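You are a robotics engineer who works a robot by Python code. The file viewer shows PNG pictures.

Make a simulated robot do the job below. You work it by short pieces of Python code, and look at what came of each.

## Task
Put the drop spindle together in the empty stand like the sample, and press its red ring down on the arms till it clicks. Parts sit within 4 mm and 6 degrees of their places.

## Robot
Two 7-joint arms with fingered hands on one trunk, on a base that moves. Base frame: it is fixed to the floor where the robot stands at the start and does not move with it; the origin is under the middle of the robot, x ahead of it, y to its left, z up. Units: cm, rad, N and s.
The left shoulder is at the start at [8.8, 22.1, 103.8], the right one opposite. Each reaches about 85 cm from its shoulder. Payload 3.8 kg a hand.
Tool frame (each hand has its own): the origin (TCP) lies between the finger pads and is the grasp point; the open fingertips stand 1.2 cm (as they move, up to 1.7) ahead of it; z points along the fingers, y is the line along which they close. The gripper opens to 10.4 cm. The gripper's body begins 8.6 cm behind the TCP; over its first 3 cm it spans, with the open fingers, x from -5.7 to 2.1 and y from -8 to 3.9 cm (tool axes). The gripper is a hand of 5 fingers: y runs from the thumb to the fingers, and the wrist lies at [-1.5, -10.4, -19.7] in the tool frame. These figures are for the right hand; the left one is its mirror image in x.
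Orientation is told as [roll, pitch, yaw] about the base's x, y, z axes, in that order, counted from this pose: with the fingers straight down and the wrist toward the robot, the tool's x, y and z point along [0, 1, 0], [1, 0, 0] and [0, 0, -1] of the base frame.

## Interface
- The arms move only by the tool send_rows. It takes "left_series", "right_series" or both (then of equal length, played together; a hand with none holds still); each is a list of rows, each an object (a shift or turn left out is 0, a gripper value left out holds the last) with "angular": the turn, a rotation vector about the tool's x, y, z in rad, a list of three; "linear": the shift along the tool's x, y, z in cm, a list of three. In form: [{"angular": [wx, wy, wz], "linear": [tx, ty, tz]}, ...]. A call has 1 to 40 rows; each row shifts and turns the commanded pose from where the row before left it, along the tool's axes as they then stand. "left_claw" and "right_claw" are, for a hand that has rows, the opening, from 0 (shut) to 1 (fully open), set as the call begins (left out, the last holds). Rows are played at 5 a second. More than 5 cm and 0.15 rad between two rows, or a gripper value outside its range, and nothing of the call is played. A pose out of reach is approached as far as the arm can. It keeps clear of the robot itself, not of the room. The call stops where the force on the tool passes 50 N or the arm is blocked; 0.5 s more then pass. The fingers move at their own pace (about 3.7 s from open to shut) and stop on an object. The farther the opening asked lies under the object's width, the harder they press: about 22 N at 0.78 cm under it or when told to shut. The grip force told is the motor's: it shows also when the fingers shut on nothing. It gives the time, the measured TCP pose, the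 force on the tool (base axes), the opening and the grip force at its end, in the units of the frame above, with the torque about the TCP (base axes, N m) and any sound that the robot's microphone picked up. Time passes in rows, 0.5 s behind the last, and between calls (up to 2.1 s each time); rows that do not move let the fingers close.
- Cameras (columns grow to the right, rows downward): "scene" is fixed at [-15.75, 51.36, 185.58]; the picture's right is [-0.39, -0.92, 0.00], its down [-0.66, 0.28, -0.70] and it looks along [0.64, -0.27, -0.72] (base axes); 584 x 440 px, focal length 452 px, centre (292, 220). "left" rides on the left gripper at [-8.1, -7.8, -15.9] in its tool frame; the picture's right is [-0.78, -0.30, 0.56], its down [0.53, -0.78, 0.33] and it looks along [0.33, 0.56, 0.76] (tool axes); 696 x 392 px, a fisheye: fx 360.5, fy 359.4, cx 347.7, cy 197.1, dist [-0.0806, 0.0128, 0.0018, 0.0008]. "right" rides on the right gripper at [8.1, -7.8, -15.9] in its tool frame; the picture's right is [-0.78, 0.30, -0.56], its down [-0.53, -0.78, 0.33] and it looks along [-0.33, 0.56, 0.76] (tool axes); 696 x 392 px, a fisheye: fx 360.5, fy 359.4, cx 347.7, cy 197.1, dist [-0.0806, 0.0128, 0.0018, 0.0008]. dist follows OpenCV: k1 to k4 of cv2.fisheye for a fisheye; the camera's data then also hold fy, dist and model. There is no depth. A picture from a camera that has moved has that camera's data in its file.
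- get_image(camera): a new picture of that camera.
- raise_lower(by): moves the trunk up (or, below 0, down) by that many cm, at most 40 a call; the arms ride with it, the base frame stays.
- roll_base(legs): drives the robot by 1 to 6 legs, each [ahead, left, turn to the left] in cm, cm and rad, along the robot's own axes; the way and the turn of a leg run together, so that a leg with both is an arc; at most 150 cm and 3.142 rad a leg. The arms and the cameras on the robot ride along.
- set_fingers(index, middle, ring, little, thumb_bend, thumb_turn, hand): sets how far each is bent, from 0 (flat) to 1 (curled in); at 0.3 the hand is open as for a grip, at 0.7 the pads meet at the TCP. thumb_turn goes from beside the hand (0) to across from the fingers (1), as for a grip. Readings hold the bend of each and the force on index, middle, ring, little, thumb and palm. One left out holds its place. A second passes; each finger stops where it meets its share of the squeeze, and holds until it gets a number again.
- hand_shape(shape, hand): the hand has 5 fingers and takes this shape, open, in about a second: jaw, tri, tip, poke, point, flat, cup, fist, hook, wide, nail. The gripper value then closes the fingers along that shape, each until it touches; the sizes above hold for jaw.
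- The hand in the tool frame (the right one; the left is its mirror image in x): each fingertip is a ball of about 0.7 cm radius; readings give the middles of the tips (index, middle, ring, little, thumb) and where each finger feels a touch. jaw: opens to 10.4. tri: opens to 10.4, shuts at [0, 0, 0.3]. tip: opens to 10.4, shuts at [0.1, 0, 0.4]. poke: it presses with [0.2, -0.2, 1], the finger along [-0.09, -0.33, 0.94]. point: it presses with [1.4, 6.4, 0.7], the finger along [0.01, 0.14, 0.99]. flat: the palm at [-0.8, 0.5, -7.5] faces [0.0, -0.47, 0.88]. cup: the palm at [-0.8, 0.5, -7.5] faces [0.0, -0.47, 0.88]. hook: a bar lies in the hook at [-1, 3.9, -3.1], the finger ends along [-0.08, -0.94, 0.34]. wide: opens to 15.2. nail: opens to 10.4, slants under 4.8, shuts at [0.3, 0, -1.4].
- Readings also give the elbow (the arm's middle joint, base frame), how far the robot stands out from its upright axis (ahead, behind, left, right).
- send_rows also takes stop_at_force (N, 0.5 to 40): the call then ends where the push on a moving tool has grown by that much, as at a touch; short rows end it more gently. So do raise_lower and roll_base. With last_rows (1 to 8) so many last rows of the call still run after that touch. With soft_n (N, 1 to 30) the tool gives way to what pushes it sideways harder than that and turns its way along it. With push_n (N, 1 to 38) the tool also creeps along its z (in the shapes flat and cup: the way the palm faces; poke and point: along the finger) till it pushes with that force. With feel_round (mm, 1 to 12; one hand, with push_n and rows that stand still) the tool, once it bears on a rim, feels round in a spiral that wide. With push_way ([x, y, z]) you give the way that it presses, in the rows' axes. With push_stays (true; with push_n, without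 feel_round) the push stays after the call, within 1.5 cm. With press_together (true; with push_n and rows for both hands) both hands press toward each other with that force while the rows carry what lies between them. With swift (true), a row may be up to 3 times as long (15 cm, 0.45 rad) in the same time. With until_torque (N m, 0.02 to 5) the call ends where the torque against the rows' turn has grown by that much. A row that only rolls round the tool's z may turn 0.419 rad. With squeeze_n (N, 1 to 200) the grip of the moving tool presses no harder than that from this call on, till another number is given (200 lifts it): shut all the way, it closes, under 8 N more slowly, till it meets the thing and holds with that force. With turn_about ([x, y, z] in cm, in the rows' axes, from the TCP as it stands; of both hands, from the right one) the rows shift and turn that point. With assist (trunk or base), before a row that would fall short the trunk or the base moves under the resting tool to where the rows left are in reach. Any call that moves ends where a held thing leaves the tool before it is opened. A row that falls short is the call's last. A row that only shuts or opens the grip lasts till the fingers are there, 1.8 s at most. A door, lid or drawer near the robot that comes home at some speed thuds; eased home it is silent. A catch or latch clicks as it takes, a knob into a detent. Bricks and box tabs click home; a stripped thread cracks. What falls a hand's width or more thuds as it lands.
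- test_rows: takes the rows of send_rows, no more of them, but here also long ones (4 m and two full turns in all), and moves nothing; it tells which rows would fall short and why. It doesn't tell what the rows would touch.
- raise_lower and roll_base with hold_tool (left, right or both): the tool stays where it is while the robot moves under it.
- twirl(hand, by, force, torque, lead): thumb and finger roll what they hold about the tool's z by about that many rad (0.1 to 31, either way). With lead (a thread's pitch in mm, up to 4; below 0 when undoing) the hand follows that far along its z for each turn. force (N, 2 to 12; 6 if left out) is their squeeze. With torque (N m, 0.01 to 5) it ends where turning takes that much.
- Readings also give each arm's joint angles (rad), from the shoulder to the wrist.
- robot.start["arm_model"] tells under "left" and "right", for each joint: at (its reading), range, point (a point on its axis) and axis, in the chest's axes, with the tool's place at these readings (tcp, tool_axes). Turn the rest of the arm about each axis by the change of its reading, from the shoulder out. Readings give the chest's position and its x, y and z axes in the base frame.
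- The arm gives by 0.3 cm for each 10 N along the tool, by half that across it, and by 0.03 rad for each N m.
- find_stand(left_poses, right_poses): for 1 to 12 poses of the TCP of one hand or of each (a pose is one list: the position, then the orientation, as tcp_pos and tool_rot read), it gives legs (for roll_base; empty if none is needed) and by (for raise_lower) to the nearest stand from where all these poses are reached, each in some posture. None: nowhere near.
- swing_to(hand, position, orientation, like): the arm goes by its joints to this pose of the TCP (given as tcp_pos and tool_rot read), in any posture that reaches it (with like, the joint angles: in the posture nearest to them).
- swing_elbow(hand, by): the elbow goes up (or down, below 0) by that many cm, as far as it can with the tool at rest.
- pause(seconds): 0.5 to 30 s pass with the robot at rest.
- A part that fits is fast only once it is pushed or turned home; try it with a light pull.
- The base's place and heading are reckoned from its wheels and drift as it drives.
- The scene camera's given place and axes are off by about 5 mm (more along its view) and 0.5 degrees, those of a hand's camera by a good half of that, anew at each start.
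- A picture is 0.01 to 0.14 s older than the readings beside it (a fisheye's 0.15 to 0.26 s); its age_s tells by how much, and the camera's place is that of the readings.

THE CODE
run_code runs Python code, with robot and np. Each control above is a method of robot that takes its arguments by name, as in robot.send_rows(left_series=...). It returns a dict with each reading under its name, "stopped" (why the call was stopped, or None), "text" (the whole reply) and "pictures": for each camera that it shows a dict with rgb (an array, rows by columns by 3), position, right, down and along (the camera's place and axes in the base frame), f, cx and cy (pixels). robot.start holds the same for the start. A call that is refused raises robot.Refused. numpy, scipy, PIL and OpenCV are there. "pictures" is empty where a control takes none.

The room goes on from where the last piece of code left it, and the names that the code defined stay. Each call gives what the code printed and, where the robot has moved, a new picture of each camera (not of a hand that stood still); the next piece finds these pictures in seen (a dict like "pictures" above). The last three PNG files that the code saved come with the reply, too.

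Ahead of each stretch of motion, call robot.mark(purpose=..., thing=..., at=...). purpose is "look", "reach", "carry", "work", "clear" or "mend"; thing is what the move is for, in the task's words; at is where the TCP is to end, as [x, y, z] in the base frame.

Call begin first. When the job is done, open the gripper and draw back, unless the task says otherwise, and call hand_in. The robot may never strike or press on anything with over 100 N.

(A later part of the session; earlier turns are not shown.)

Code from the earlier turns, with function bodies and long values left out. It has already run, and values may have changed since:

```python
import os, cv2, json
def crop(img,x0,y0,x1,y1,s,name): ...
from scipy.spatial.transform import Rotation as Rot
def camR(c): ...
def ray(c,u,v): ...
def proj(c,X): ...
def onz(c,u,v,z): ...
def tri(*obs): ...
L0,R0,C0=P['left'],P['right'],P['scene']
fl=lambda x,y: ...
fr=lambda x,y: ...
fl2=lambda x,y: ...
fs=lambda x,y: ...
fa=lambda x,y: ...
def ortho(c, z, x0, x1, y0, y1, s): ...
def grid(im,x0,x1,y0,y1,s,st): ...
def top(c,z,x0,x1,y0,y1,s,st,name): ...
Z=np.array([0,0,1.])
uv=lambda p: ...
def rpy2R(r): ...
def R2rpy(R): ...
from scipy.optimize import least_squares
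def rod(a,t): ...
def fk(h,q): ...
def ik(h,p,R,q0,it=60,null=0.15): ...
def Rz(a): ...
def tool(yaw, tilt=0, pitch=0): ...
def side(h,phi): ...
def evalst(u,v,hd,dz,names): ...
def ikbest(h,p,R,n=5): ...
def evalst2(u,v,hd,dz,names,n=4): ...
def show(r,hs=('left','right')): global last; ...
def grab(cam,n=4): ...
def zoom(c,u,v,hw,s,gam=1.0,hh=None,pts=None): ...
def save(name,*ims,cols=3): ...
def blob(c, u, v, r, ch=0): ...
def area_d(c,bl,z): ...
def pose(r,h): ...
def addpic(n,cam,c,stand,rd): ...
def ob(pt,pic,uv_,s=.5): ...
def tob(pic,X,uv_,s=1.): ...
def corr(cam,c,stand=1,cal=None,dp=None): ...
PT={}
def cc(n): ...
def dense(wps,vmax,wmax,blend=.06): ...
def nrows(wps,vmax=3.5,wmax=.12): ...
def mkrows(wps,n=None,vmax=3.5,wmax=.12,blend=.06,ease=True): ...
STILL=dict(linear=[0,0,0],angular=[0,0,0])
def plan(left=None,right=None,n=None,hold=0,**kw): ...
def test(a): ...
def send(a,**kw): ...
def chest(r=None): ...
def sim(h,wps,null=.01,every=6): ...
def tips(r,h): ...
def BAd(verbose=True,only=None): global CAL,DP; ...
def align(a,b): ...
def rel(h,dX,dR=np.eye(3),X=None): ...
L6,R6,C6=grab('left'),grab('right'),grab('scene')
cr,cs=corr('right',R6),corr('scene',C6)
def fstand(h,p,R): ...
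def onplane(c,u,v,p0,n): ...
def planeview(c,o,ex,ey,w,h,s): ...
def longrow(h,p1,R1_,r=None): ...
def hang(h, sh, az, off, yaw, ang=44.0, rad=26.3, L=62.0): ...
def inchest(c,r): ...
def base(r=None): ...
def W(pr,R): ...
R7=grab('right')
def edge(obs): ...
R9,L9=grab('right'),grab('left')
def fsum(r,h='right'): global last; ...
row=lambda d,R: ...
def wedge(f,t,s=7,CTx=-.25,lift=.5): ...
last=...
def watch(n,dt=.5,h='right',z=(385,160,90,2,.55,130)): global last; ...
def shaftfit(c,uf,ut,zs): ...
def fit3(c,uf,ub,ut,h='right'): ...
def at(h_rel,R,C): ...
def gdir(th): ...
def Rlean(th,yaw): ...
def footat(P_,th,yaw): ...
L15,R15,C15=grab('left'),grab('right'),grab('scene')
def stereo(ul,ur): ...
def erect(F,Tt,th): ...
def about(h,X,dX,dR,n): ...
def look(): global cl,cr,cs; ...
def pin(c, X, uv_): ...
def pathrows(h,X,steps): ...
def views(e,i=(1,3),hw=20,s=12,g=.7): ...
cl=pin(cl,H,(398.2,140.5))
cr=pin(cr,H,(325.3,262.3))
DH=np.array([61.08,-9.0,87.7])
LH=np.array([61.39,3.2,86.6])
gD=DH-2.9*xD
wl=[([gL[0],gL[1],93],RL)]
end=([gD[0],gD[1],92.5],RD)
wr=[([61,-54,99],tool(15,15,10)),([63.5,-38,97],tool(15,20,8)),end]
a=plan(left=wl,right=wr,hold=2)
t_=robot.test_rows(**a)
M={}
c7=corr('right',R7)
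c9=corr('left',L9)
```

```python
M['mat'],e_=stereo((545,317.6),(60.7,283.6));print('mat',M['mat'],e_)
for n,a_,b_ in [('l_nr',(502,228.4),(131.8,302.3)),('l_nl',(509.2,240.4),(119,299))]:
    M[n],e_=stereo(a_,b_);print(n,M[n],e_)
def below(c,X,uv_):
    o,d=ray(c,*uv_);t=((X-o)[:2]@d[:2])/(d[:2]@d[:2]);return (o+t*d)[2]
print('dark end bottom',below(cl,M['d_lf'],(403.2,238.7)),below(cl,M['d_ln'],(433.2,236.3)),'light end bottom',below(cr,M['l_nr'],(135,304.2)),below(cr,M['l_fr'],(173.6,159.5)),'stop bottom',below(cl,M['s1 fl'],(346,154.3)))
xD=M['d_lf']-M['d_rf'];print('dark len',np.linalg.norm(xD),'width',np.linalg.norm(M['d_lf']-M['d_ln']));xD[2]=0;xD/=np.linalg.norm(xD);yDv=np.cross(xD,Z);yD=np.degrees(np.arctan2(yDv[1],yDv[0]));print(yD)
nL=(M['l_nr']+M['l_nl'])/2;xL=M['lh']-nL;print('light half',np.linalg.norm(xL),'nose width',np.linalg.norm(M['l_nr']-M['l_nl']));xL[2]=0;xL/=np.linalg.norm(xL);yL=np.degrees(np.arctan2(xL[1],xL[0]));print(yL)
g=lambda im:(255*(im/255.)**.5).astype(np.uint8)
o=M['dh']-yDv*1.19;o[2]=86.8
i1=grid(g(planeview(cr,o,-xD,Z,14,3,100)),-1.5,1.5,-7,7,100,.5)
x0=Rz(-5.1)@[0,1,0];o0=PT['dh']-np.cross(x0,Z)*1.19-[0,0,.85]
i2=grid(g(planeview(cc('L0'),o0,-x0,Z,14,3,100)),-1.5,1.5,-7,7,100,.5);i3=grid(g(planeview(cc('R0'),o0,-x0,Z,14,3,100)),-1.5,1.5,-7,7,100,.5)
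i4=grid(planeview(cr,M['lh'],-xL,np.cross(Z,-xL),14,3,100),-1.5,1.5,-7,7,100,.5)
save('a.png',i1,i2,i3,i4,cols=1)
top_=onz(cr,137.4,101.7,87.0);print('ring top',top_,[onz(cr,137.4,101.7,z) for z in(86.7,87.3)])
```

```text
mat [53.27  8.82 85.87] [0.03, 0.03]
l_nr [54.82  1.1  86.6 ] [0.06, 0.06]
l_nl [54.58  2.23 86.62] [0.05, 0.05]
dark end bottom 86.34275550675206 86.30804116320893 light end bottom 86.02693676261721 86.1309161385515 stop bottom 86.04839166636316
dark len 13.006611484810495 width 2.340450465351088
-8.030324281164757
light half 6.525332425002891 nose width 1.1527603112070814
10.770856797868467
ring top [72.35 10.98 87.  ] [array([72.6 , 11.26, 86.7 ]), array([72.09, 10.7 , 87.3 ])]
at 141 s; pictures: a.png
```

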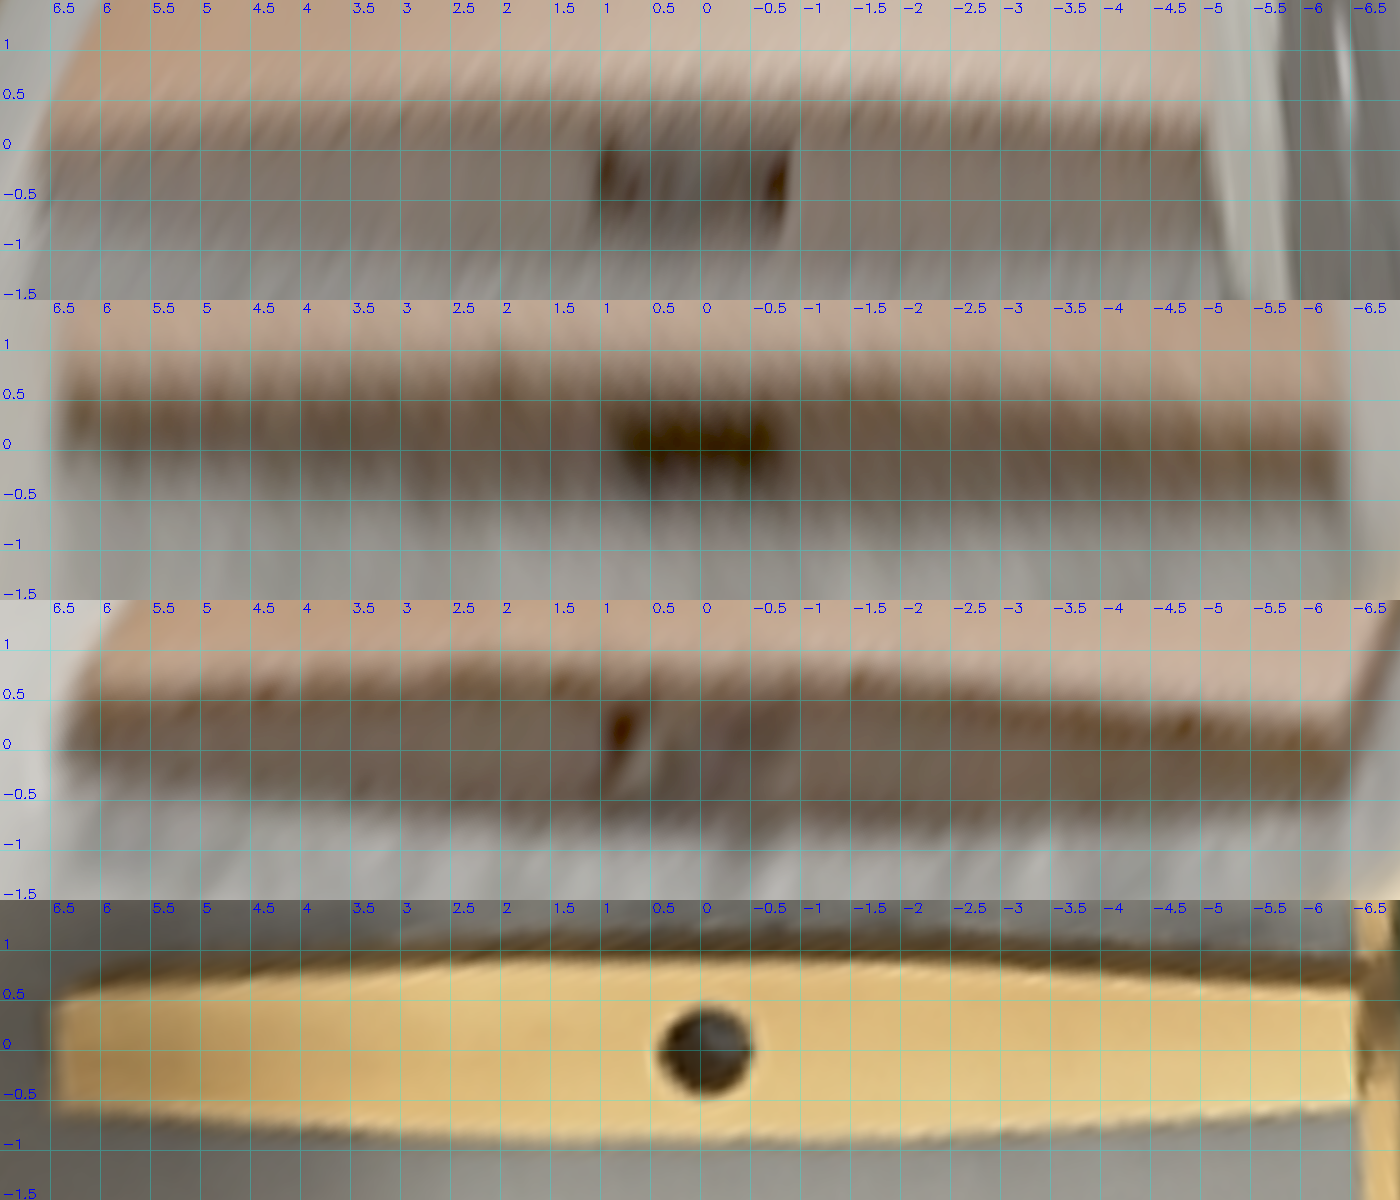

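```python
PC=np.array([0,0,.38]);ZM=85.93
gD=M['dh']-2.7*xD;gD[2]=86.8;RD=tool(yD,25)
gL=M['lh']+4.8*xL;gL[2]=ZM+.72;RL=tool(yL-90,-28)
a=plan(left=[(gL-RL@PC+[0,0,1.2],RL)],right=[(gD-RD@PC+[0,0,1.7],RD)],vmax=1.3,hold=2);t_=robot.test_rows(**a);print(t_['text'])
r=send(a,left_claw=.26,right_claw=.34);look()
for h,g_,Rg in(('left',gL,RL),('right',gD,RD)):
    T=tips(r,h)[[0,4]];print(h,T,T.mean(0)-g_)
print('holes',onz(cr,*blob(cr,*proj(cr,M['dh'])[0],11)[:2],87.65)-M['dh'],onz(cl,*blob(cl,*proj(cl,M['lh'])[0],12)[:2],86.71)-M['lh'])
save('a.png',zoom(cr,330,250,90,5,.7,pts=[M['dh'],gD]),zoom(cl,390,260,90,5,.7,pts=[M['lh'],gL]))
```

```text
every row is in reach
left fingertips at the last pose, as now bent (base frame): [[66.0, 1.6, 87.9], [68.8, 4.8, 91.9], [70.5, 5.4, 91.9], [71.8, 5.8, 92.0], [65.3, 6.2, 87.9]]
right fingertips at the last pose, as now bent (base frame): [[63.2, -9.0, 88.6], [59.6, -11.6, 92.8], [59.1, -13.3, 92.8], [58.8, -14.7, 93.0], [57.4, -8.3, 88.7]]
t 142.6 stopped None
left tcp_pos=[65.82, 3.87, 88.22] tool_rot=[-0.483, -0.002, -1.391] contact_force=[-1.3, -0.8, 0.3] mean force=[-0.08, 0.67, -0.48] ft_torque=[0.03, 0.01, 0.0] grip_width=2.65 finger_force=0.1 shape=tip bend=[0.59, 0.93, 0.95, 0.96, 0.6, 1.0] finger forces=[0.0, 0.0, 0.0, 0.0, 0.0, 0.1] fingertips=[[-0.06, 2.08, 0.43], [0.94, -0.4, -4.65], [2.5, -0.77, -5.54], [3.61, -0.82, -6.14], [0.05, -2.04, 0.32]] joint angles=[1.426, 0.951, -1.426, 0.979, 2.22, -1.698, -1.215] elbow=[41.76, 13.85, 110.37]
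right tcp_pos=[60.27, -8.92, 88.84] tool_rot=[0.436, 0.0, -0.14] contact_force=[-0.3, 0.6, 0.0] mean force=[-0.06, 0.18, -0.04] ft_torque=[0.0, 0.0, 0.02] grip_width=3.37 finger_force=0.0 shape=tip bend=[0.56, 0.93, 0.95, 0.96, 0.58, 1.0] finger forces=[0.0, 0.0, 0.0, 0.1, 0.1, 0.1] fingertips=[[-0.03, 2.46, 0.42], [-0.94, -0.34, -4.72], [-2.41, -0.71, -5.57], [-3.59, -0.82, -6.17], [0.02, -2.48, 0.28]] joint angles=[0.993, -0.033, -1.3, 1.745, 0.183, -1.566, 1.721] elbow=[45.76, -48.55, 97.0]
left joints allow a turn about the tool's z of=[0.349, -3.665] right joints allow a turn about the tool's z of=[0.698, -1.396] trunk travel left (down, up)=[-23.1, 22.6] robot x, y, heading=[18.55, -30.02, -0.003] stands out=[60.7, 34.2, 52.0, 35.5] chest position=[19.2, -30.32, 115.91] chest axes=[[0.991, 0.0, -0.1337], [0.0, 1.0, -0.0002], [0.1337, 0.0002, 0.991]]
left [[65.94  1.78 87.87]
 [65.35  5.86 87.91]] [-0.18  0.04  1.24]
right [[62.73 -9.11 88.45]
 [57.83 -8.44 88.59]] [0.13 0.19 1.72]
holes [0.08 0.07 0.  ] [-0.07  0.11 -0.  ]
at 143 s; pictures: scene, right, left, a.png
```

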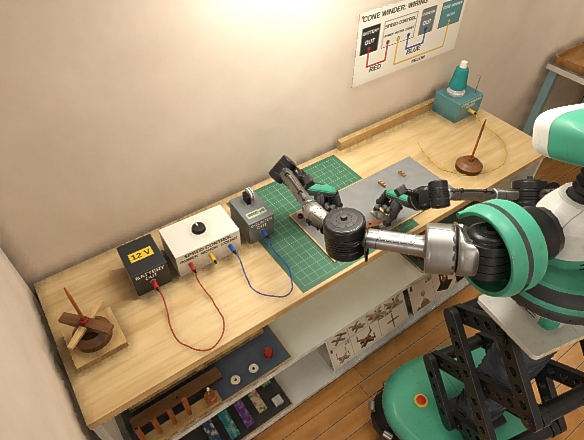

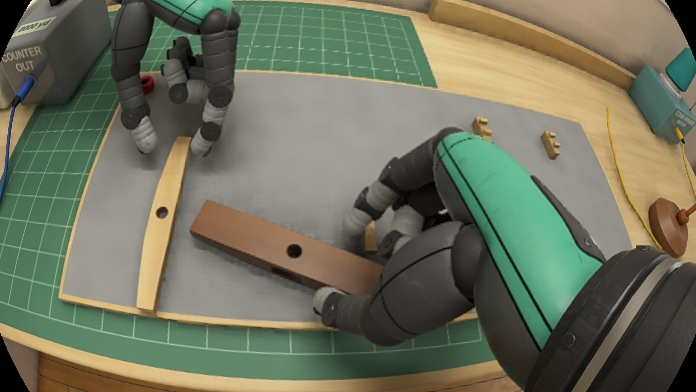

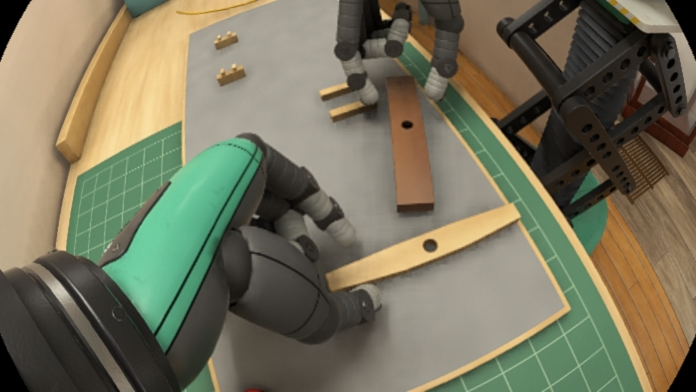

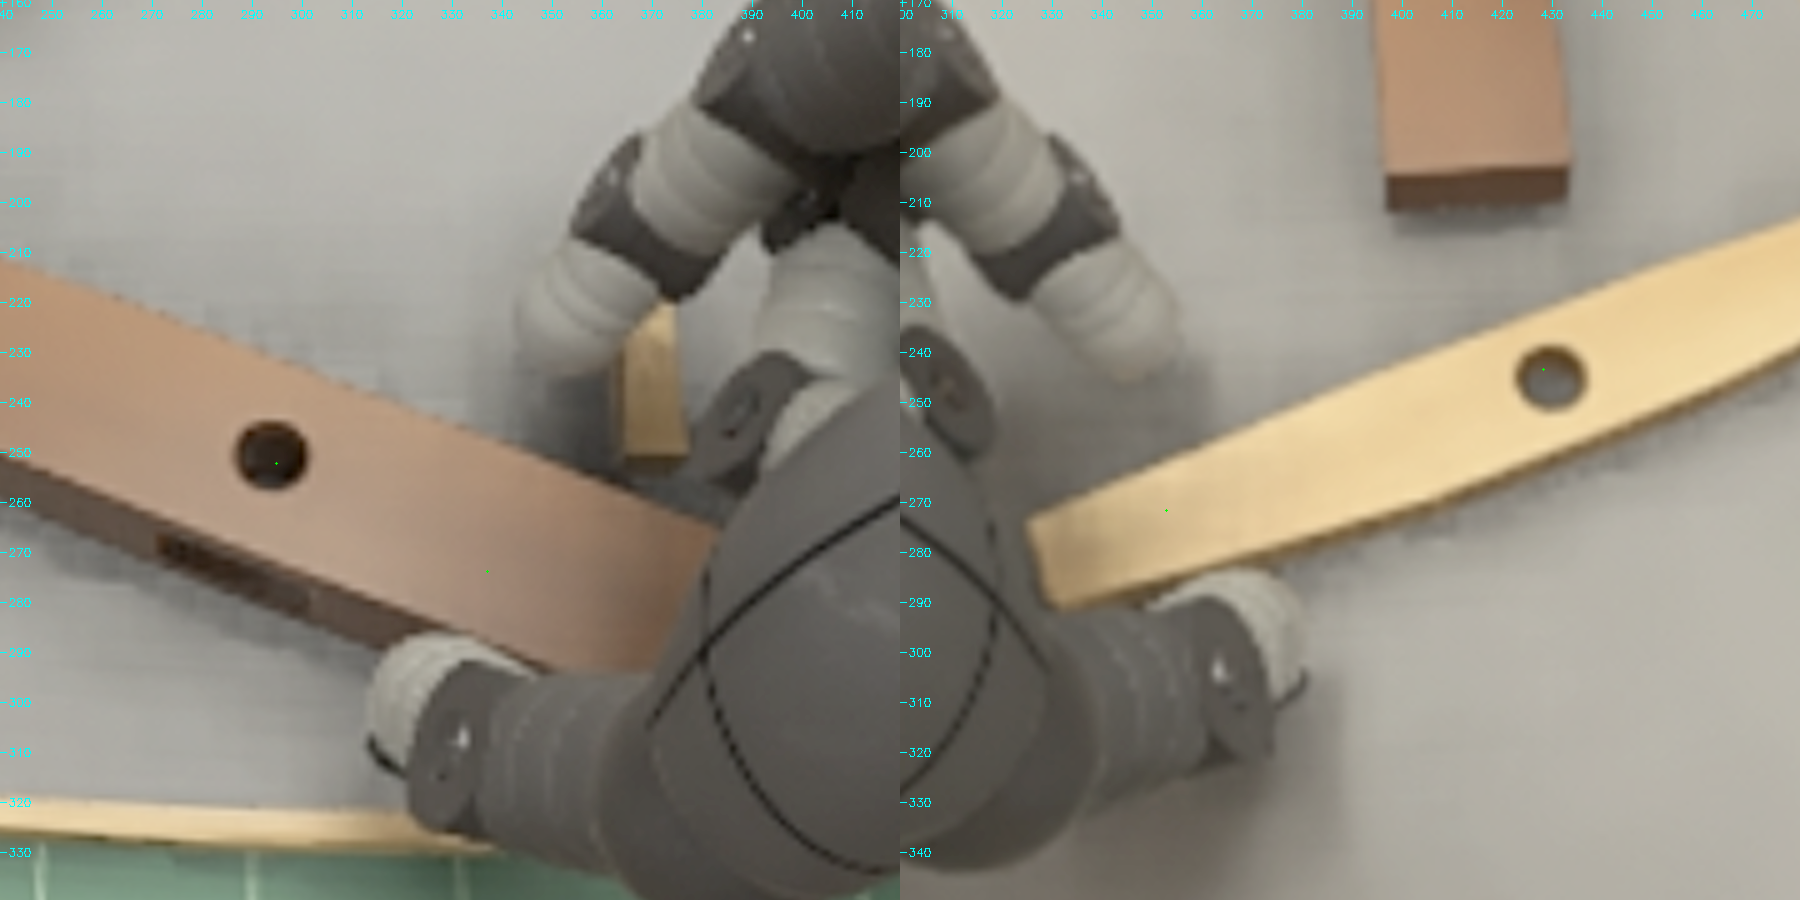

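```python
def hs(r,h): 
    global last;last=r
    print(h,r['time_s'],r['stopped'],'w',r[h+'_grip_width'],'F',r[h+'_finger forces'],'tips',r[h+'_fingertips'][0],r[h+'_fingertips'][4],'touch',[x for x in(r.get(h+'_touch') or []) if x],'force',r.get(h+'_mean force') or r[h+'_contact_force'],'z',tips(r,h)[[0,4],2],r.get('heard') or '')
r=robot.send_rows(**plan(left=[rel('left',[.08,.05,-1.3])],right=[rel('right',[-.05,-.03,-1.7])],vmax=.5,hold=2),stop_at_force=3);hs(r,'left');hs(r,'right')
r=robot.send_rows(right_series=[STILL]*3,right_claw=0,squeeze_n=10);hs(r,'right')
r=robot.send_rows(left_series=[STILL]*3,left_claw=0,squeeze_n=6);hs(r,'left');hs(r,'right')
for i in range(3): r=robot.pause(seconds=.5);hs(r,'left');hs(r,'right')
look();save('a.png',zoom(cr,300,250,110,4,.7),zoom(cl,420,240,110,4,.7),zoom(cr,172,170,55,8,.7),zoom(cl,405,110,55,8,.7),cols=2)
```

```text
left 144.2 stopped in row 6 (left hand): the force on the tool changed by as much as was asked; the commanded pose now lies on the row's line, as far along as the tool got w 2.68 F [0.0, 0.0, 0.0, 0.0, 1.3, 0.0] tips [-0.06, 2.08, 0.43] [-0.18, -2.14, 0.29] touch [[0.51, -2.35, 1.17]] force [0.0, 0.7, 1.6] z [86.65 86.83] 
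right 144.2 stopped in row 6 (left hand): the force on the tool changed by as much as was asked; the commanded pose now lies on the row's line, as far along as the tool got w 3.37 F [0.0, 0.1, 0.0, 0.0, 0.0, 0.0] tips [-0.03, 2.46, 0.42] [0.02, -2.48, 0.28] touch [] force [-0.9, 0.1, 0.6] z [87.05 87.19] 
right 146.1 None w 1.84 F [9.8, 0.1, 0.1, 0.1, 9.9, 0.0] tips [-0.03, 1.6, 0.38] [0.04, -1.76, 0.31] touch [[-0.05, 1.23, 0.37], [-0.02, -1.17, 0.41]] force [0.05, 0.09, 0.06] z [87.08 87.18] 
left 147.8 None w 1.04 F [2.6, 0.0, 0.1, 0.0, 2.8, 0.1] tips [-0.14, 1.11, 0.35] [0.02, -1.47, 0.35] touch [[-0.03, 0.65, 0.64], [0.04, -0.8, 0.5]] force [0.29, 0.19, 1.41] z [86.95 86.87] 
right 147.8 None w 1.84 F [10.0, 0.1, 0.0, 0.1, 10.0, 0.0] tips [-0.03, 1.6, 0.38] [0.01, -1.73, 0.25] touch [[-0.01, 1.15, 0.44], [0.01, -1.23, 0.34]] force [-0.03, 0.0, 0.25] z [87.08 87.22] 
left 148.3 None w 1.04 F [2.6, 0.0, 0.0, 0.0, 2.8, 0.0] tips [-0.17, 1.16, 0.41] [0.02, -1.47, 0.35] touch [[0.08, 0.69, 0.59], [0.04, -0.82, 0.55]] force [-0.33, 0.09, 1.02] z [86.91 86.87] 
right 148.3 None w 1.84 F [9.9, 0.1, 0.1, 0.1, 9.8, 0.0] tips [-0.03, 1.6, 0.38] [0.01, -1.73, 0.25] touch [[0.1, 1.2, 0.36], [0.06, -1.13, 0.32]] force [0.12, 0.04, 0.02] z [87.08 87.22] 
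left 148.8 None w 1.04 F [2.4, 0.0, 0.1, 0.0, 2.7, 0.1] tips [-0.17, 1.16, 0.41] [0.02, -1.47, 0.35] touch [[0.05, 0.69, 0.62], [0.03, -0.82, 0.56]] force [0.02, 0.06, 0.96] z [86.91 86.87] 
right 148.8 None w 1.84 F [9.9, 0.1, 0.0, 0.0, 9.9, 0.0] tips [-0.03, 1.6, 0.38] [0.01, -1.73, 0.25] touch [[0.04, 1.17, 0.37], [-0.01, -1.21, 0.29]] force [0.46, -0.22, -0.09] z [87.08 87.22] 
left 149.4 None w 1.04 F [2.5, 0.1, 0.0, 0.0, 2.7, 0.0] tips [-0.17, 1.16, 0.41] [0.02, -1.47, 0.35] touch [[0.02, 0.67, 0.59], [-0.1, -0.76, 0.54]] force [-0.48, 0.29, 0.89] z [86.91 86.87] 
right 149.4 None w 1.84 F [9.9, 0.1, 0.1, 0.0, 9.9, 0.0] tips [-0.03, 1.6, 0.38] [0.01, -1.73, 0.25] touch [[-0.01, 1.19, 0.4], [-0.06, -1.23, 0.29]] force [0.03, -0.25, -0.35] z [87.08 87.22]
at 149 s; pictures: scene, right, left, a.png
```

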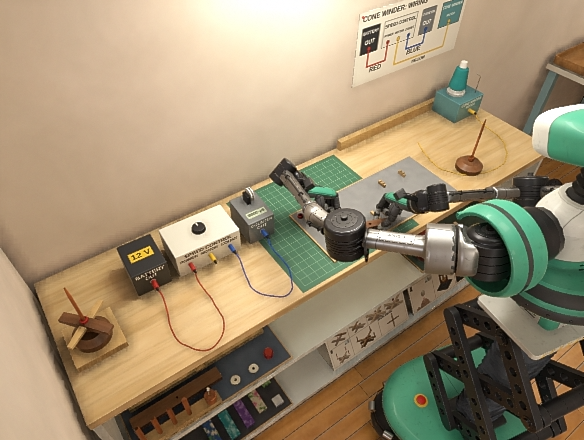

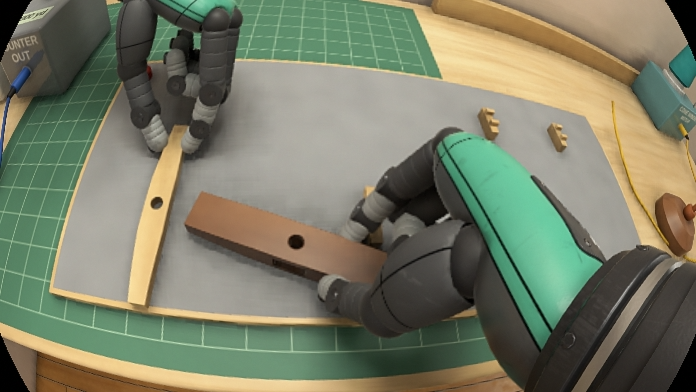

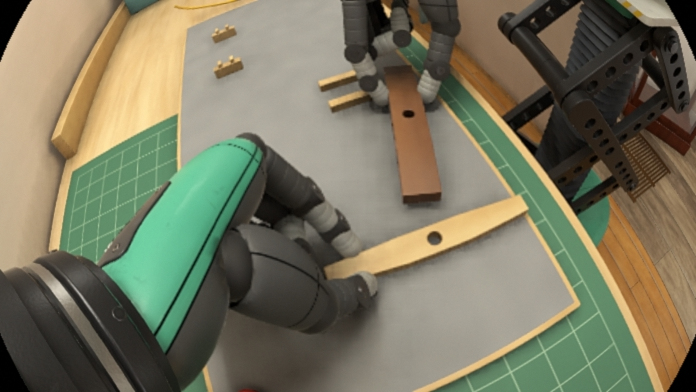

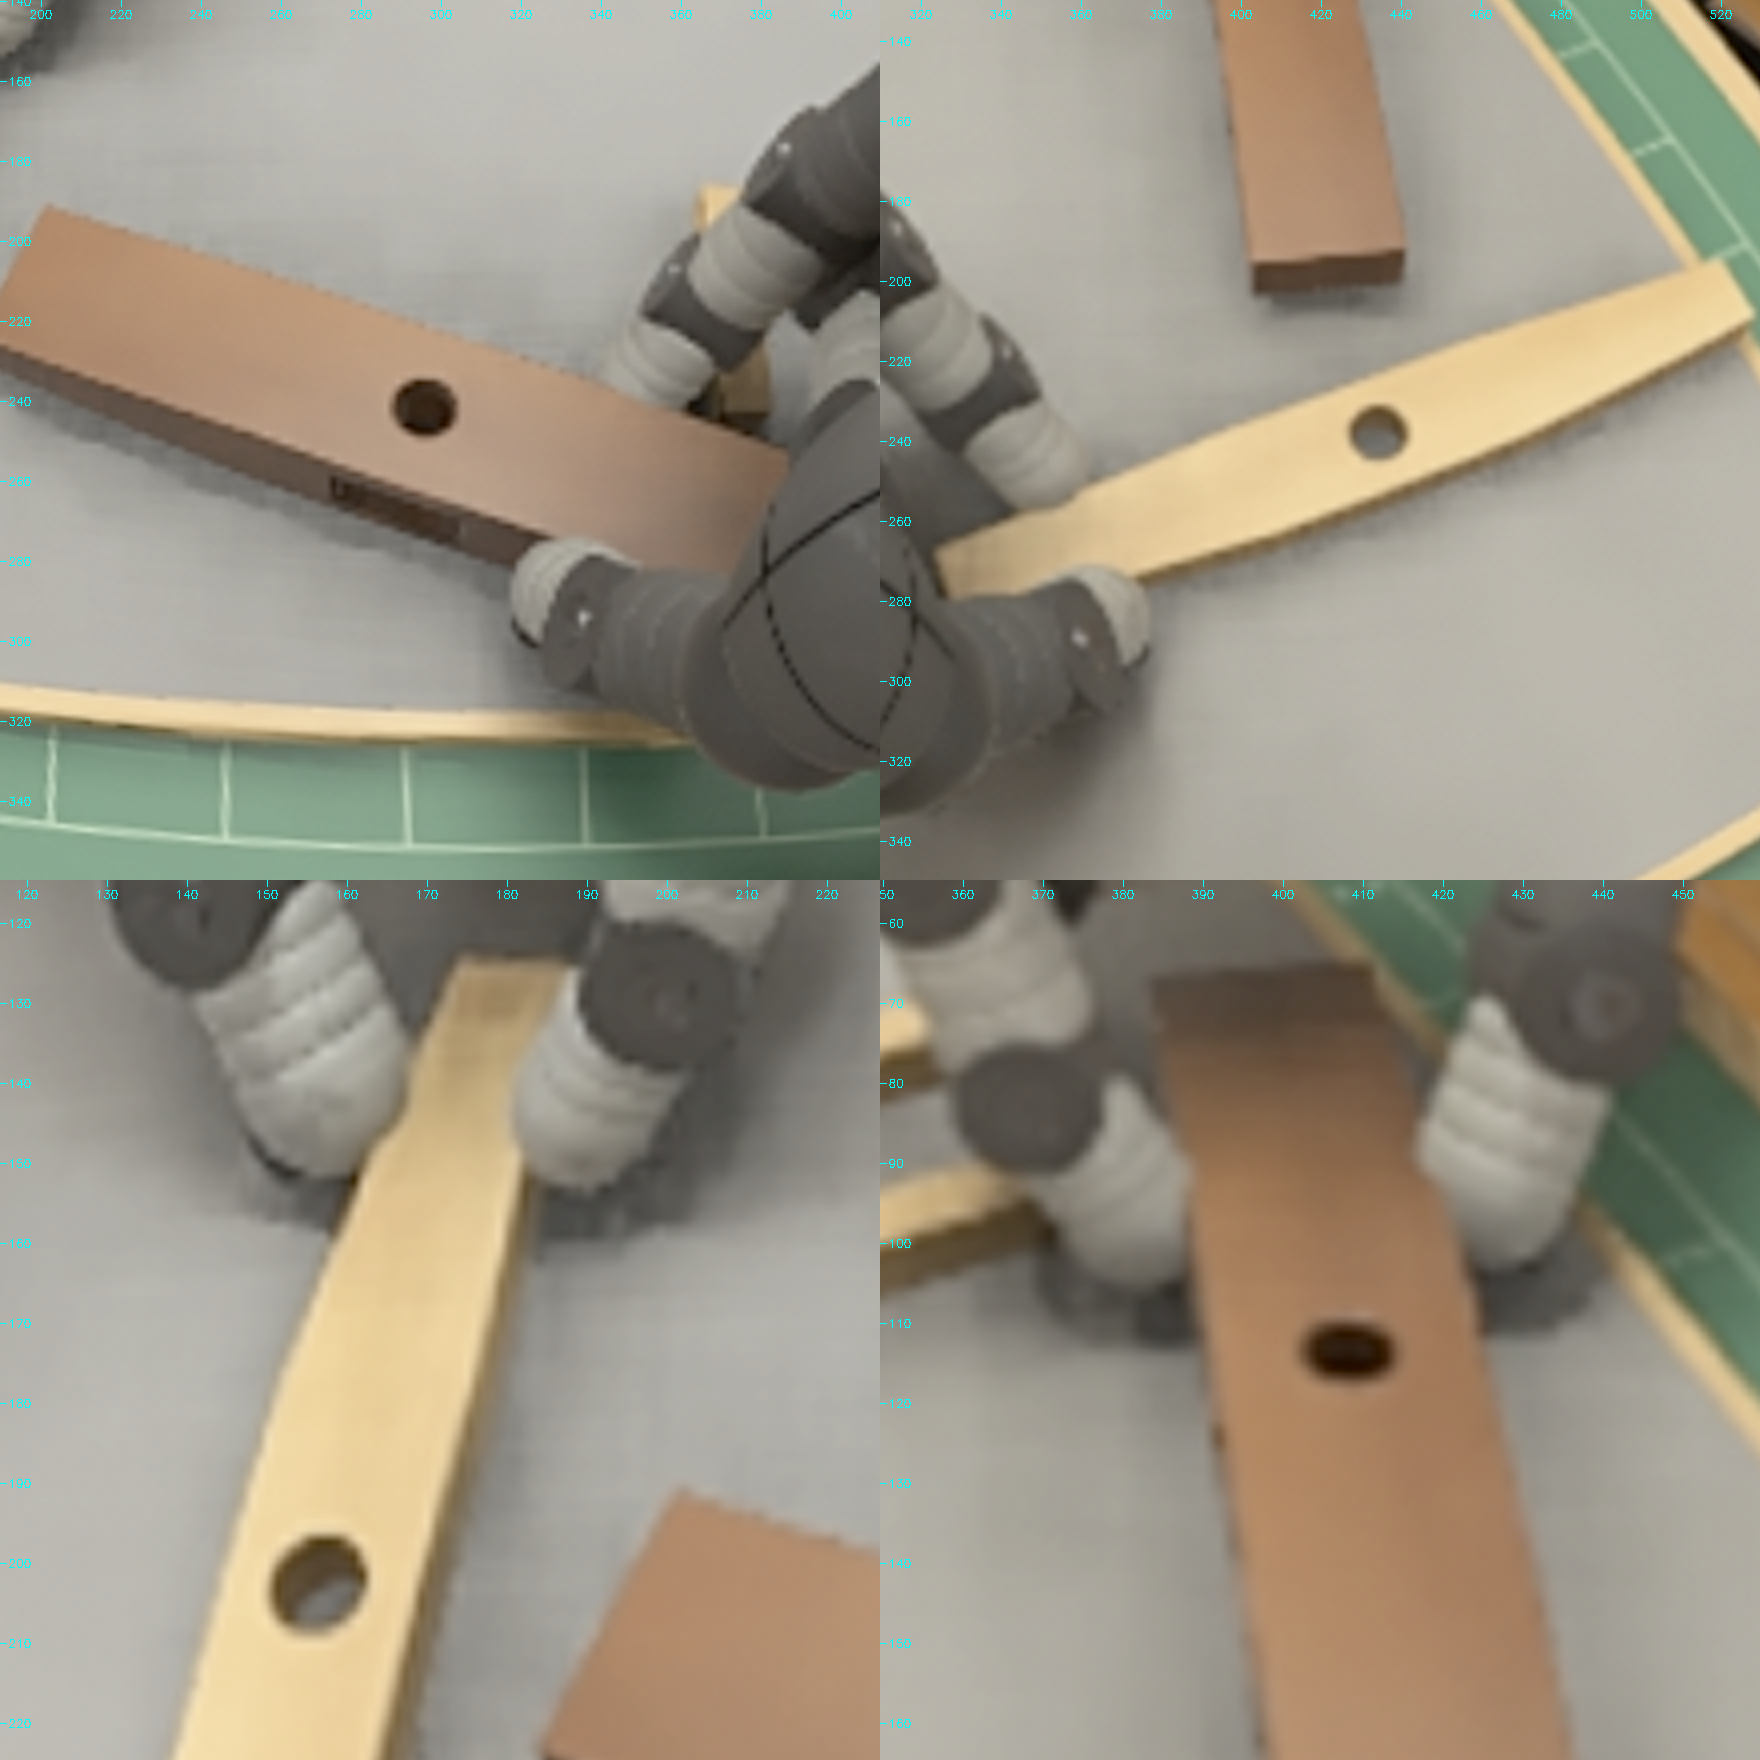

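```python
# part frames: dark x along its length toward the free end, y toward the entry side; light x from the nose to the tail
DP_={'h':[0,0,.85],'lf':[6.5,1.18,.45],'ln':[6.5,-1.18,.45],'lfb':[6.5,1.18,-.45],'lnb':[6.5,-1.18,-.45],'rf':[-6.5,1.18,.45],'rn':[-6.5,-1.18,.45]}
DP_={k:np.array(v)*[1,-1,1] for k,v in DP_.items()}   # right-handed with z up: entry side is -y
LP_={'h':[0,0,.4],'nr':[-6.5,-.56,.3],'nl':[-6.5,.56,.3],'fr':[6.5,-.56,.3],'fl':[6.5,.56,.3]};LP_={k:np.array(v) for k,v in LP_.items()}
def fitpart(P_,obs,t0,R0_):
    def f(x):
        R=Rot.from_rotvec(x[3:]).as_matrix()@R0_;return np.concatenate([proj(c,x[:3]+R@P_[k])[0]-np.array(q[:2]) for c,k,q in obs])
    s=least_squares(f,np.r_[t0,0,0,0]);R=Rot.from_rotvec(s.x[3:]).as_matrix()@R0_
    print('t',s.x[:3],'rpy',Rot.from_matrix(R).as_euler('xyz',degrees=True),'res',s.fun.round(1));return s.x[:3],R
tD,QD=fitpart(DP_,[(cr,'h',(296,241.5)),(cr,'lf',(201.7,190.8)),(cl,'h',(408.2,113.5)),(cl,'lf',(402.6,195)),(cl,'ln',(441,191.8)),(cl,'rf',(383,67.3)),(cl,'rn',(411,65.3))],M['dh'],Rz(yD+90))
tL,QL=fitpart(LP_,[(cr,'h',(156.3,202.7)),(cr,'fl',(173.5,124.3)),(cl,'h',(434.2,237.8)),(cl,'nr',(520,194.3)),(cl,'nl',(528.3,208.3)),(cl,'fr',(323.3,267))],M['lh'],Rz(yL))
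def inhand(h,t,Q): p,R=pose(last,h);return R.T@(t-p),R.T@Q
def handfor(G_,t,Q): R=Q@G_[1].T;return np.array(t)-R@G_[0],R
GD,GL=inhand('right',tD,QD),inhand('left',tL,QL)
X0=np.array([64.5,-8,88.3]);psi=55;dI=Rz(psi)@[1,0,0]
wr=[rel('right',[0,0,1.5]),handfor(GD,X0,Rz(psi+90))];wl=[rel('left',[0,0,1.8]),handfor(GL,X0+dI*8.6,Rz(psi))]
a=plan(left=wl,right=wr,vmax=1.5,wmax=.08,blend=.03);a2=dict(left_series=a['left_series']+[row(-dI*.86,wl[-1][1])]*10,right_series=a['right_series']+[STILL]*10);print(len(a['left_series']));test(a2)
sim('right',wr,every=20);sim('left',wl,every=20)
```

```text
t [60.51 -6.19 86.88] rpy [-0.05 -0.45 84.07] res [ 0.4  0.6 -0.7 -0.2 -0.2  0.2 -0.5  0.2  0.1 -0.1  0.1 -0.1 -0.1 -0.2]
t [61.04  2.98 86.44] rpy [-1.21 -0.74 10.5 ] res [-0.4 -0.1  0.4  0.2  0.5 -0.8 -0.3  0.2 -0.1  0.2 -0.3  0.4]
16
every row is in reach
left fingertips at the last pose, as now bent (base frame): [[68.3, -4.9, 88.6], [69.1, -1.1, 93.2], [69.9, 0.6, 93.1], [70.7, 1.7, 93.1], [66.2, -3.3, 88.7]]
right fingertips at the last pose, as now bent (base frame): [[67.7, -8.1, 88.6], [69.2, -11.5, 93.9], [70.6, -12.8, 93.9], [71.5, -13.7, 93.8], [65.7, -10.7, 88.7]]
   20 [ 1.15  0.13 -1.28  1.65  0.64 -1.13  1.21] e0.000 m0.53 elbow [ 36.03 -62.43 100.5 ] wrist [ 51.08 -33.7  106.19]
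   40 [ 1.25  0.05 -1.21  1.23  1.33 -1.    0.22] e0.000 m0.45 elbow [ 37.95 -60.48 103.4 ] wrist [ 61.53 -37.66 106.21]
   20 [ 1.34  1.02 -1.27  1.05  2.2  -1.51 -0.93] e0.000 m0.50 elbow [ 42.48   6.27 109.69] wrist [ 74.87   1.78 105.75]
   40 [ 1.22  1.11 -1.14  1.21  2.12 -1.2  -0.56] e0.000 m0.74 elbow [ 40.24   8.38 109.14] wrist [ 72.41   2.19 105.82]
at 149 s; pictures: scene
```

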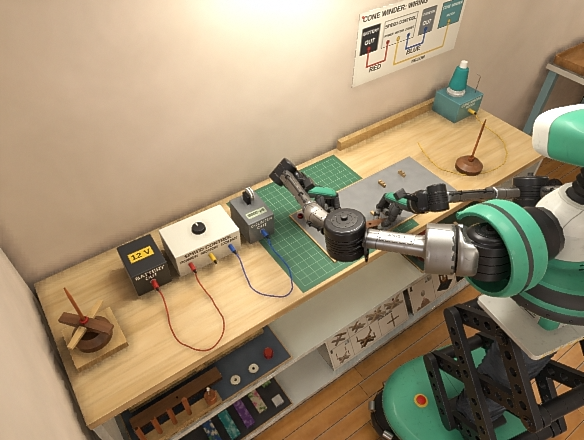

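```python
def play(h,rows):
    p,R=pose(last,h);out=[]
    for r_ in rows:
        p=p+R@np.array(r_.get('linear',[0,0,0]),float);R=R@Rot.from_rotvec(r_.get('angular',[0,0,0])).as_matrix();out.append((p,R))
    return out
wl=[rel('left',[0,0,1.8]),handfor(GL,[66.5,3.2,88.3],Rz(20)),handfor(GL,X0+dI*9.0+[.4,1.2,0],Rz(psi-8)),handfor(GL,X0+dI*8.6,Rz(psi))]
rl=plan(left=wl,n=20,vmax=1.5,wmax=.08,blend=.03)['left_series'];rr=plan(right=wr,n=14,vmax=1.2,wmax=.1,blend=.03)['right_series']+[STILL]*6
gaps=[]
for (pl,Rl),(pr,Rr) in zip(play('left',rl),play('right',rr)):
    pts=np.array([[x,y,0] for x in np.linspace(-6.5,6.5,14) for y in(-.9,.9)])@(Rl@GL[1]).T+pl+Rl@GL[0];q=(pts-pr-Rr@GD[0])@(Rr@GD[1])
    gaps.append(np.linalg.norm(np.maximum(abs(q[:,:2])-[6.5,1.2],0),axis=1).min())
print(np.array(gaps))
if min(gaps)>.6:
    robot.mark(purpose='carry',thing='light arm into the dark arm',at=[float(x) for x in handfor(GL,X0,Rz(psi))[0]])
    r=robot.send_rows(left_series=rl+[STILL]*2,right_series=rr+[STILL]*2);hs(r,'left');hs(r,'right');look()
    def part(h,G_): p,R=pose(last,h);return p+R@G_[0],R@G_[1]
    def ppts():
        t,Q=part('right',GD);t2,Q2=part('left',GL);return np.array([t+Q@v for v in DP_.values()]+[t2+Q2@v for v in LP_.values()])
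    e=ppts();save('a.png',zoom(cr,300,170,120,5,.7,pts=e));save('b.png',zoom(cl,470,210,150,5,.7,hh=110,pts=e))
```

```text
[1.43 1.45 1.42 1.28 1.18 1.   0.76 0.47 0.91 1.41 1.82 2.17 2.39 2.44 2.42 2.4  2.14 1.58 1.1  0.9 ]
at 149 s; pictures: none, as the robot has not moved
```

```python
rr=plan(right=wr,n=11,vmax=1.2,wmax=.1,blend=.03)['right_series']+[STILL]*9
gaps=[]
for (pl,Rl),(pr,Rr) in zip(play('left',rl),play('right',rr)):
    pts=np.array([[x,y,0] for x in np.linspace(-6.5,6.5,14) for y in(-.9,.9)])@(Rl@GL[1]).T+pl+Rl@GL[0];q=(pts-pr-Rr@GD[0])@(Rr@GD[1])
    gaps.append(np.linalg.norm(np.maximum(abs(q[:,:2])-[6.5,1.2],0),axis=1).min())
print(np.array(gaps),max(np.linalg.norm(x['angular']) for x in rr))
def part(h,G_): p,R=pose(last,h);return p+R@G_[0],R@G_[1]
def ppts():
    t,Q=part('right',GD);t2,Q2=part('left',GL);return np.array([t+Q@v for v in DP_.values()]+[t2+Q2@v for v in LP_.values()])
if min(gaps)>.6:
    robot.mark(purpose='carry',thing='light arm into the dark arm',at=[float(x) for x in handfor(GL,X0,Rz(psi))[0]])
    r=robot.send_rows(left_series=rl+[STILL]*2,right_series=rr+[STILL]*2);hs(r,'left');hs(r,'right');look()
    e=ppts();save('a.png',zoom(cr,300,170,120,5,.7,pts=e));save('b.png',zoom(cl,470,210,150,5,.7,hh=110,pts=e))
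```

```text
[1.43 1.45 1.49 1.51 1.46 1.33 1.3  1.57 2.13 2.6  2.71 2.59 2.5  2.44 2.42 2.4  2.14 1.58 1.1  0.9 ] 0.1269144970343052
left 150.3 stopped in row 4 (left hand): the held thing left the tool; the commanded pose is now the measured one w 0.09 F [0.0, 0.0, 0.0, 0.0, 0.0, 0.1] tips [-0.05, 0.77, 0.51] [-0.08, -0.83, 0.27] touch [] force [1.4, 0.8, 0.1] z [88.37 88.6 ] 
right 150.3 stopped in row 4 (left hand): the held thing left the tool; the commanded pose is now the measured one w 1.79 F [9.8, 0.0, 0.0, 0.1, 9.8, 0.1] tips [-0.03, 1.6, 0.38] [-0.06, -1.82, 0.31] touch [[-0.06, 1.21, 0.4], [0.07, -1.19, 0.26]] force [-0.6, 0.5, -0.4] z [88.62 88.68]
at 150 s; pictures: scene, right, left, a.png, b.png
```

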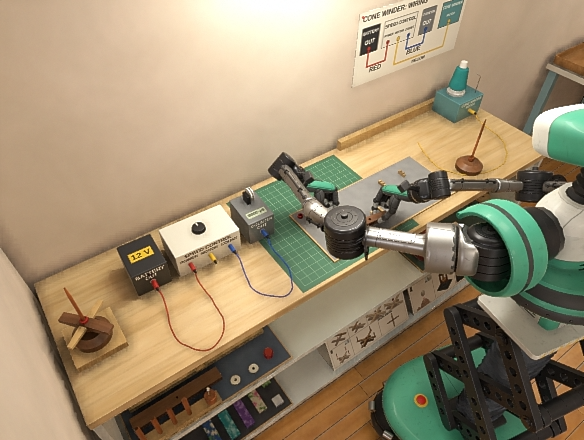

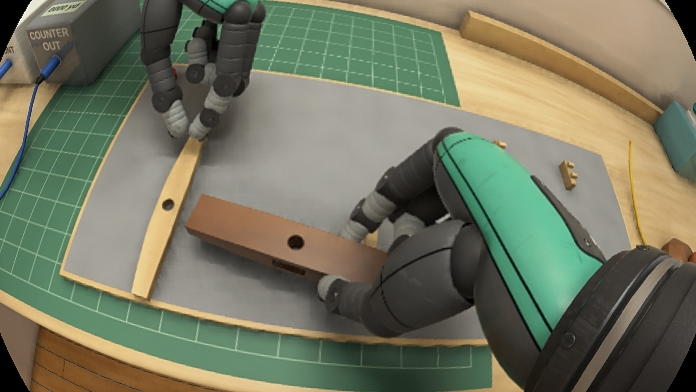

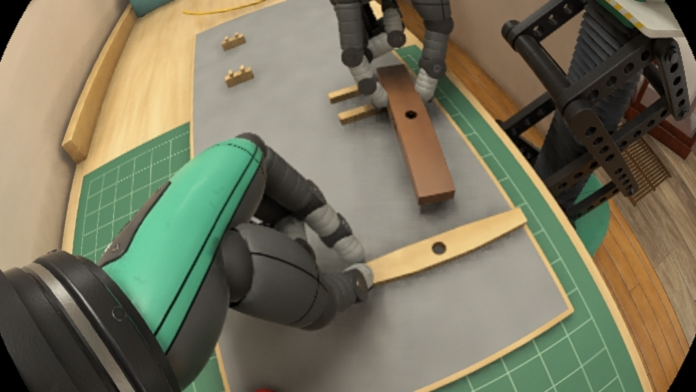

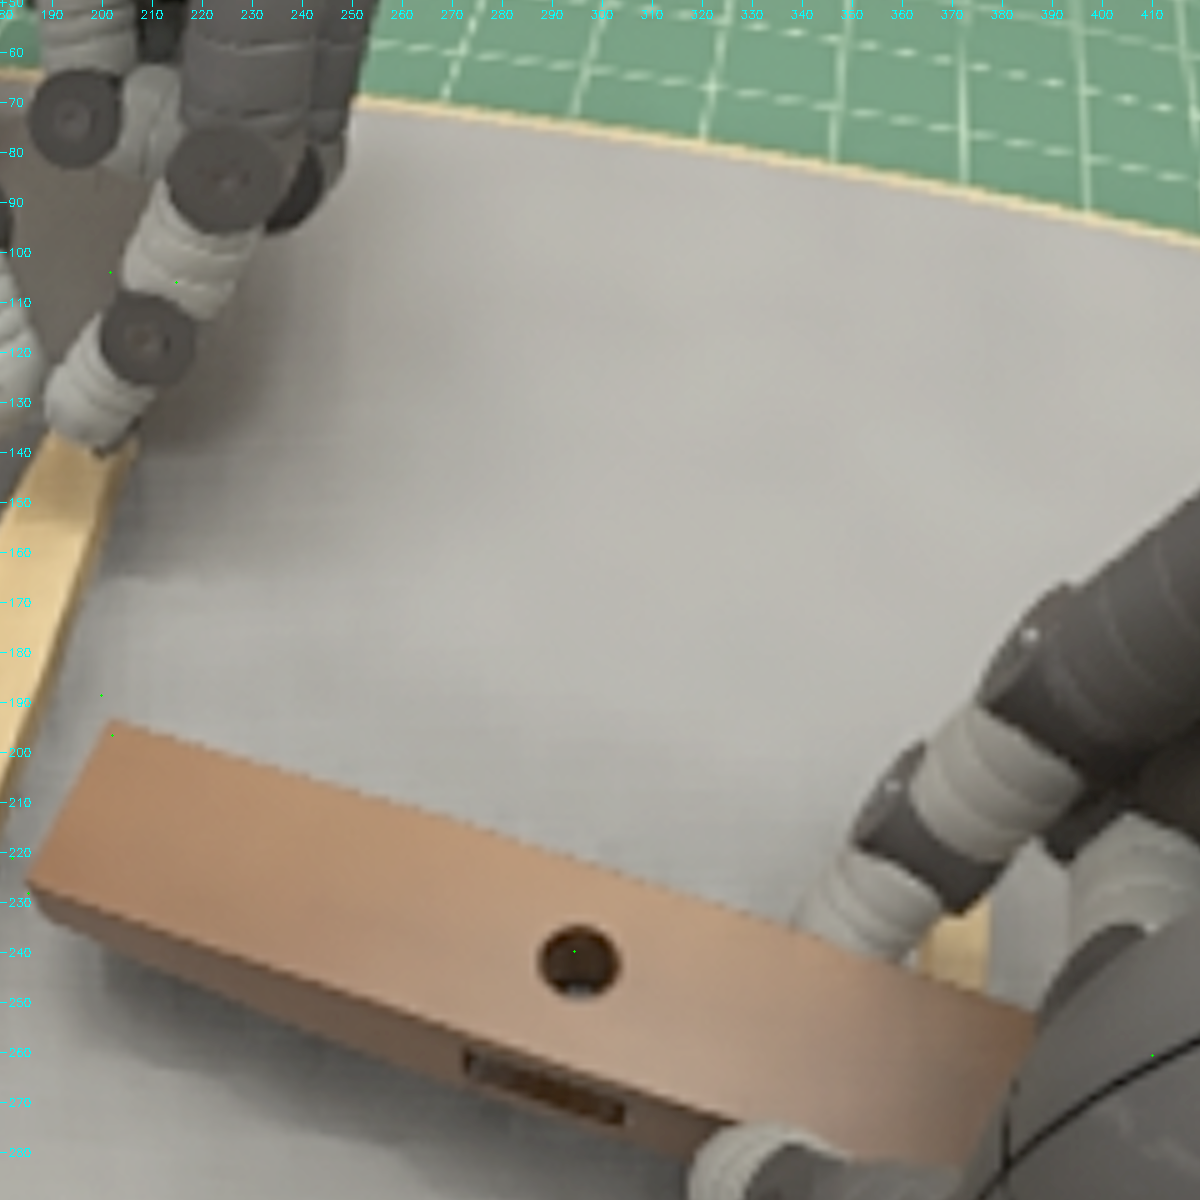

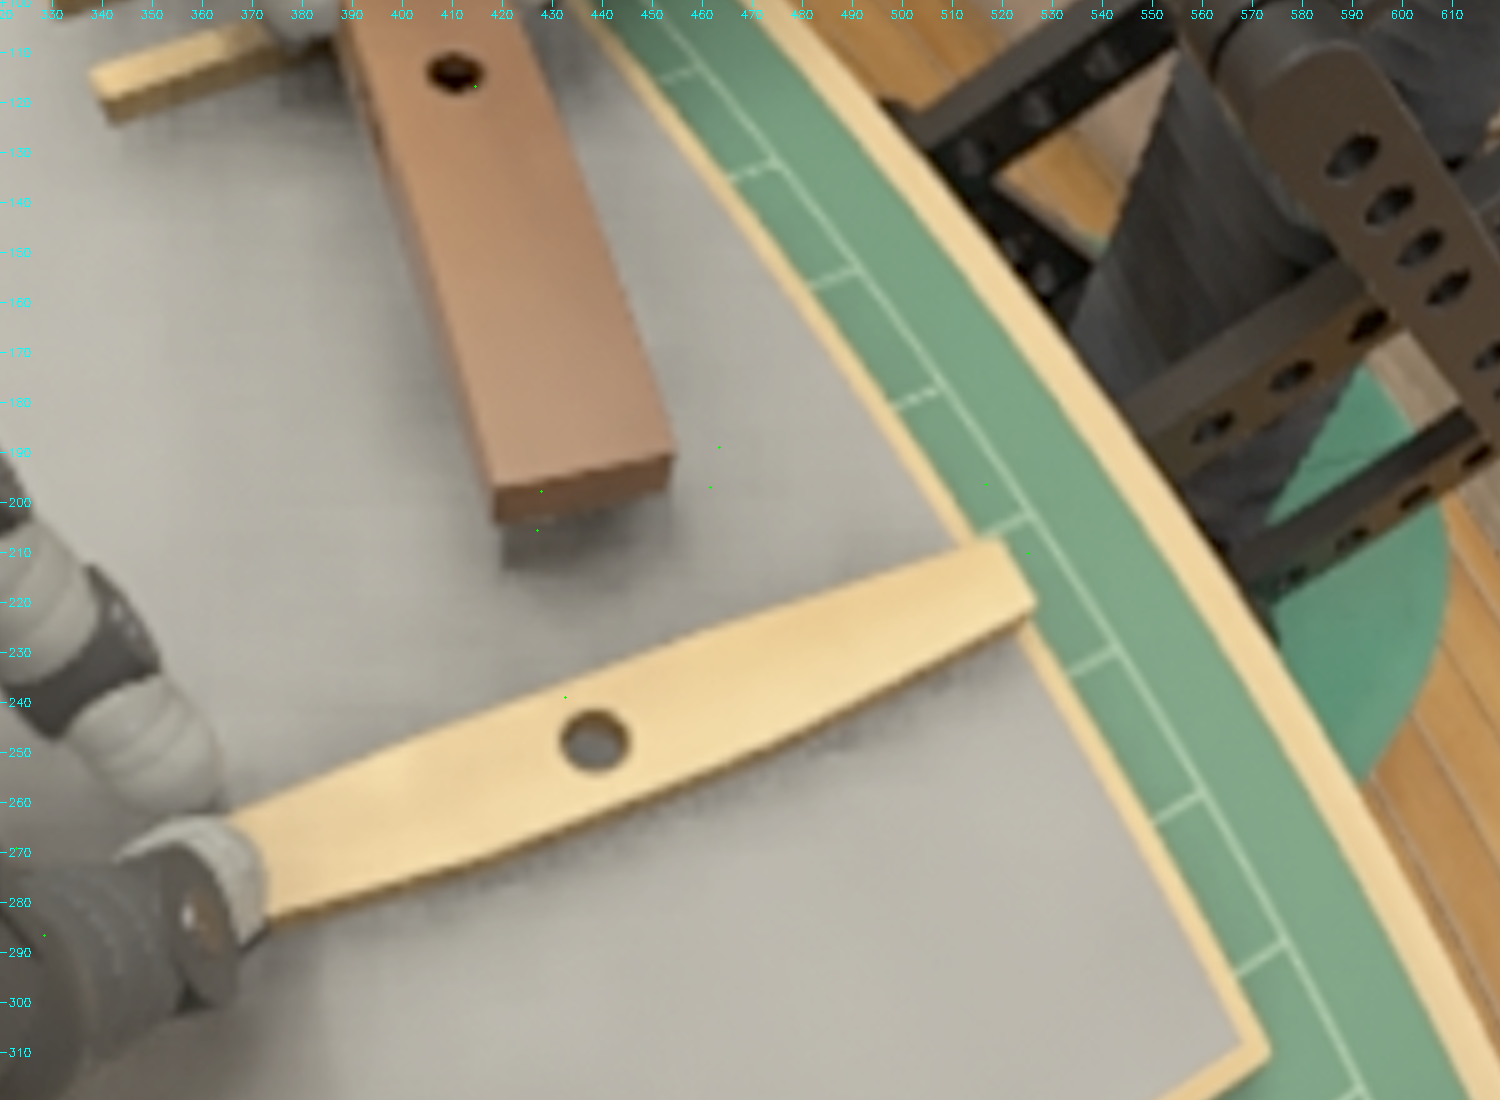

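```python
robot.mark(purpose='mend',thing='light arm',at=[66.2,4.,85.3])
r=robot.hand_shape(shape='nail',hand='left');last=r
gL=np.array([61.06,2.95,0])+5.2*xL;RL=tool(yL-90,0)
a=plan(left=[(gL+[0,0,87.6]-RL@[-.3,0,0],RL)],right=[handfor(GD,X0,Rz(psi+90))],n=13,hold=3);t_=robot.test_rows(**a);print(t_['text'].split('\n')[0])
r=robot.send_rows(**a,left_claw=.24);hs(r,'left');hs(r,'right');print(r['left_fingertips']);look()
e=np.array([[61.06,2.95,86.75],gL+[0,0,86.7]]);print(proj(cl,e),proj(cr,e))
save('a.png',zoom(cl,400,260,110,5,.7,hh=80,pts=e),zoom(cr,*proj(cr,e[1])[0],50,7,.7,pts=e))
```

```text
every row is in reach
left 154.9 None w 2.58 F [0.0, 0.0, 0.1, 0.0, 0.0, 0.1] tips [-0.19, 1.99, -1.41] [-0.28, -2.11, -1.49] touch [] force [-0.06, -0.11, -0.05] z [88.92 89.02] 
right 154.9 None w 1.79 F [9.8, 0.0, 0.1, 0.0, 9.8, 0.0] tips [-0.03, 1.6, 0.38] [0.06, -1.74, 0.27] touch [[0.01, 1.2, 0.39], [-0.01, -1.08, 0.36]] force [0.06, -0.22, -0.19] z [88.61 88.75] 
[[-0.19, 1.99, -1.41], [0.93, -0.49, -4.67], [2.49, -0.69, -5.52], [3.55, -0.78, -6.18], [-0.28, -2.11, -1.49]]
[[440.1  217.07]
 [362.21 265.28]] [[211.19 133.15]
 [274.38 113.55]]
at 155 s; pictures: scene, right, left, a.png
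```

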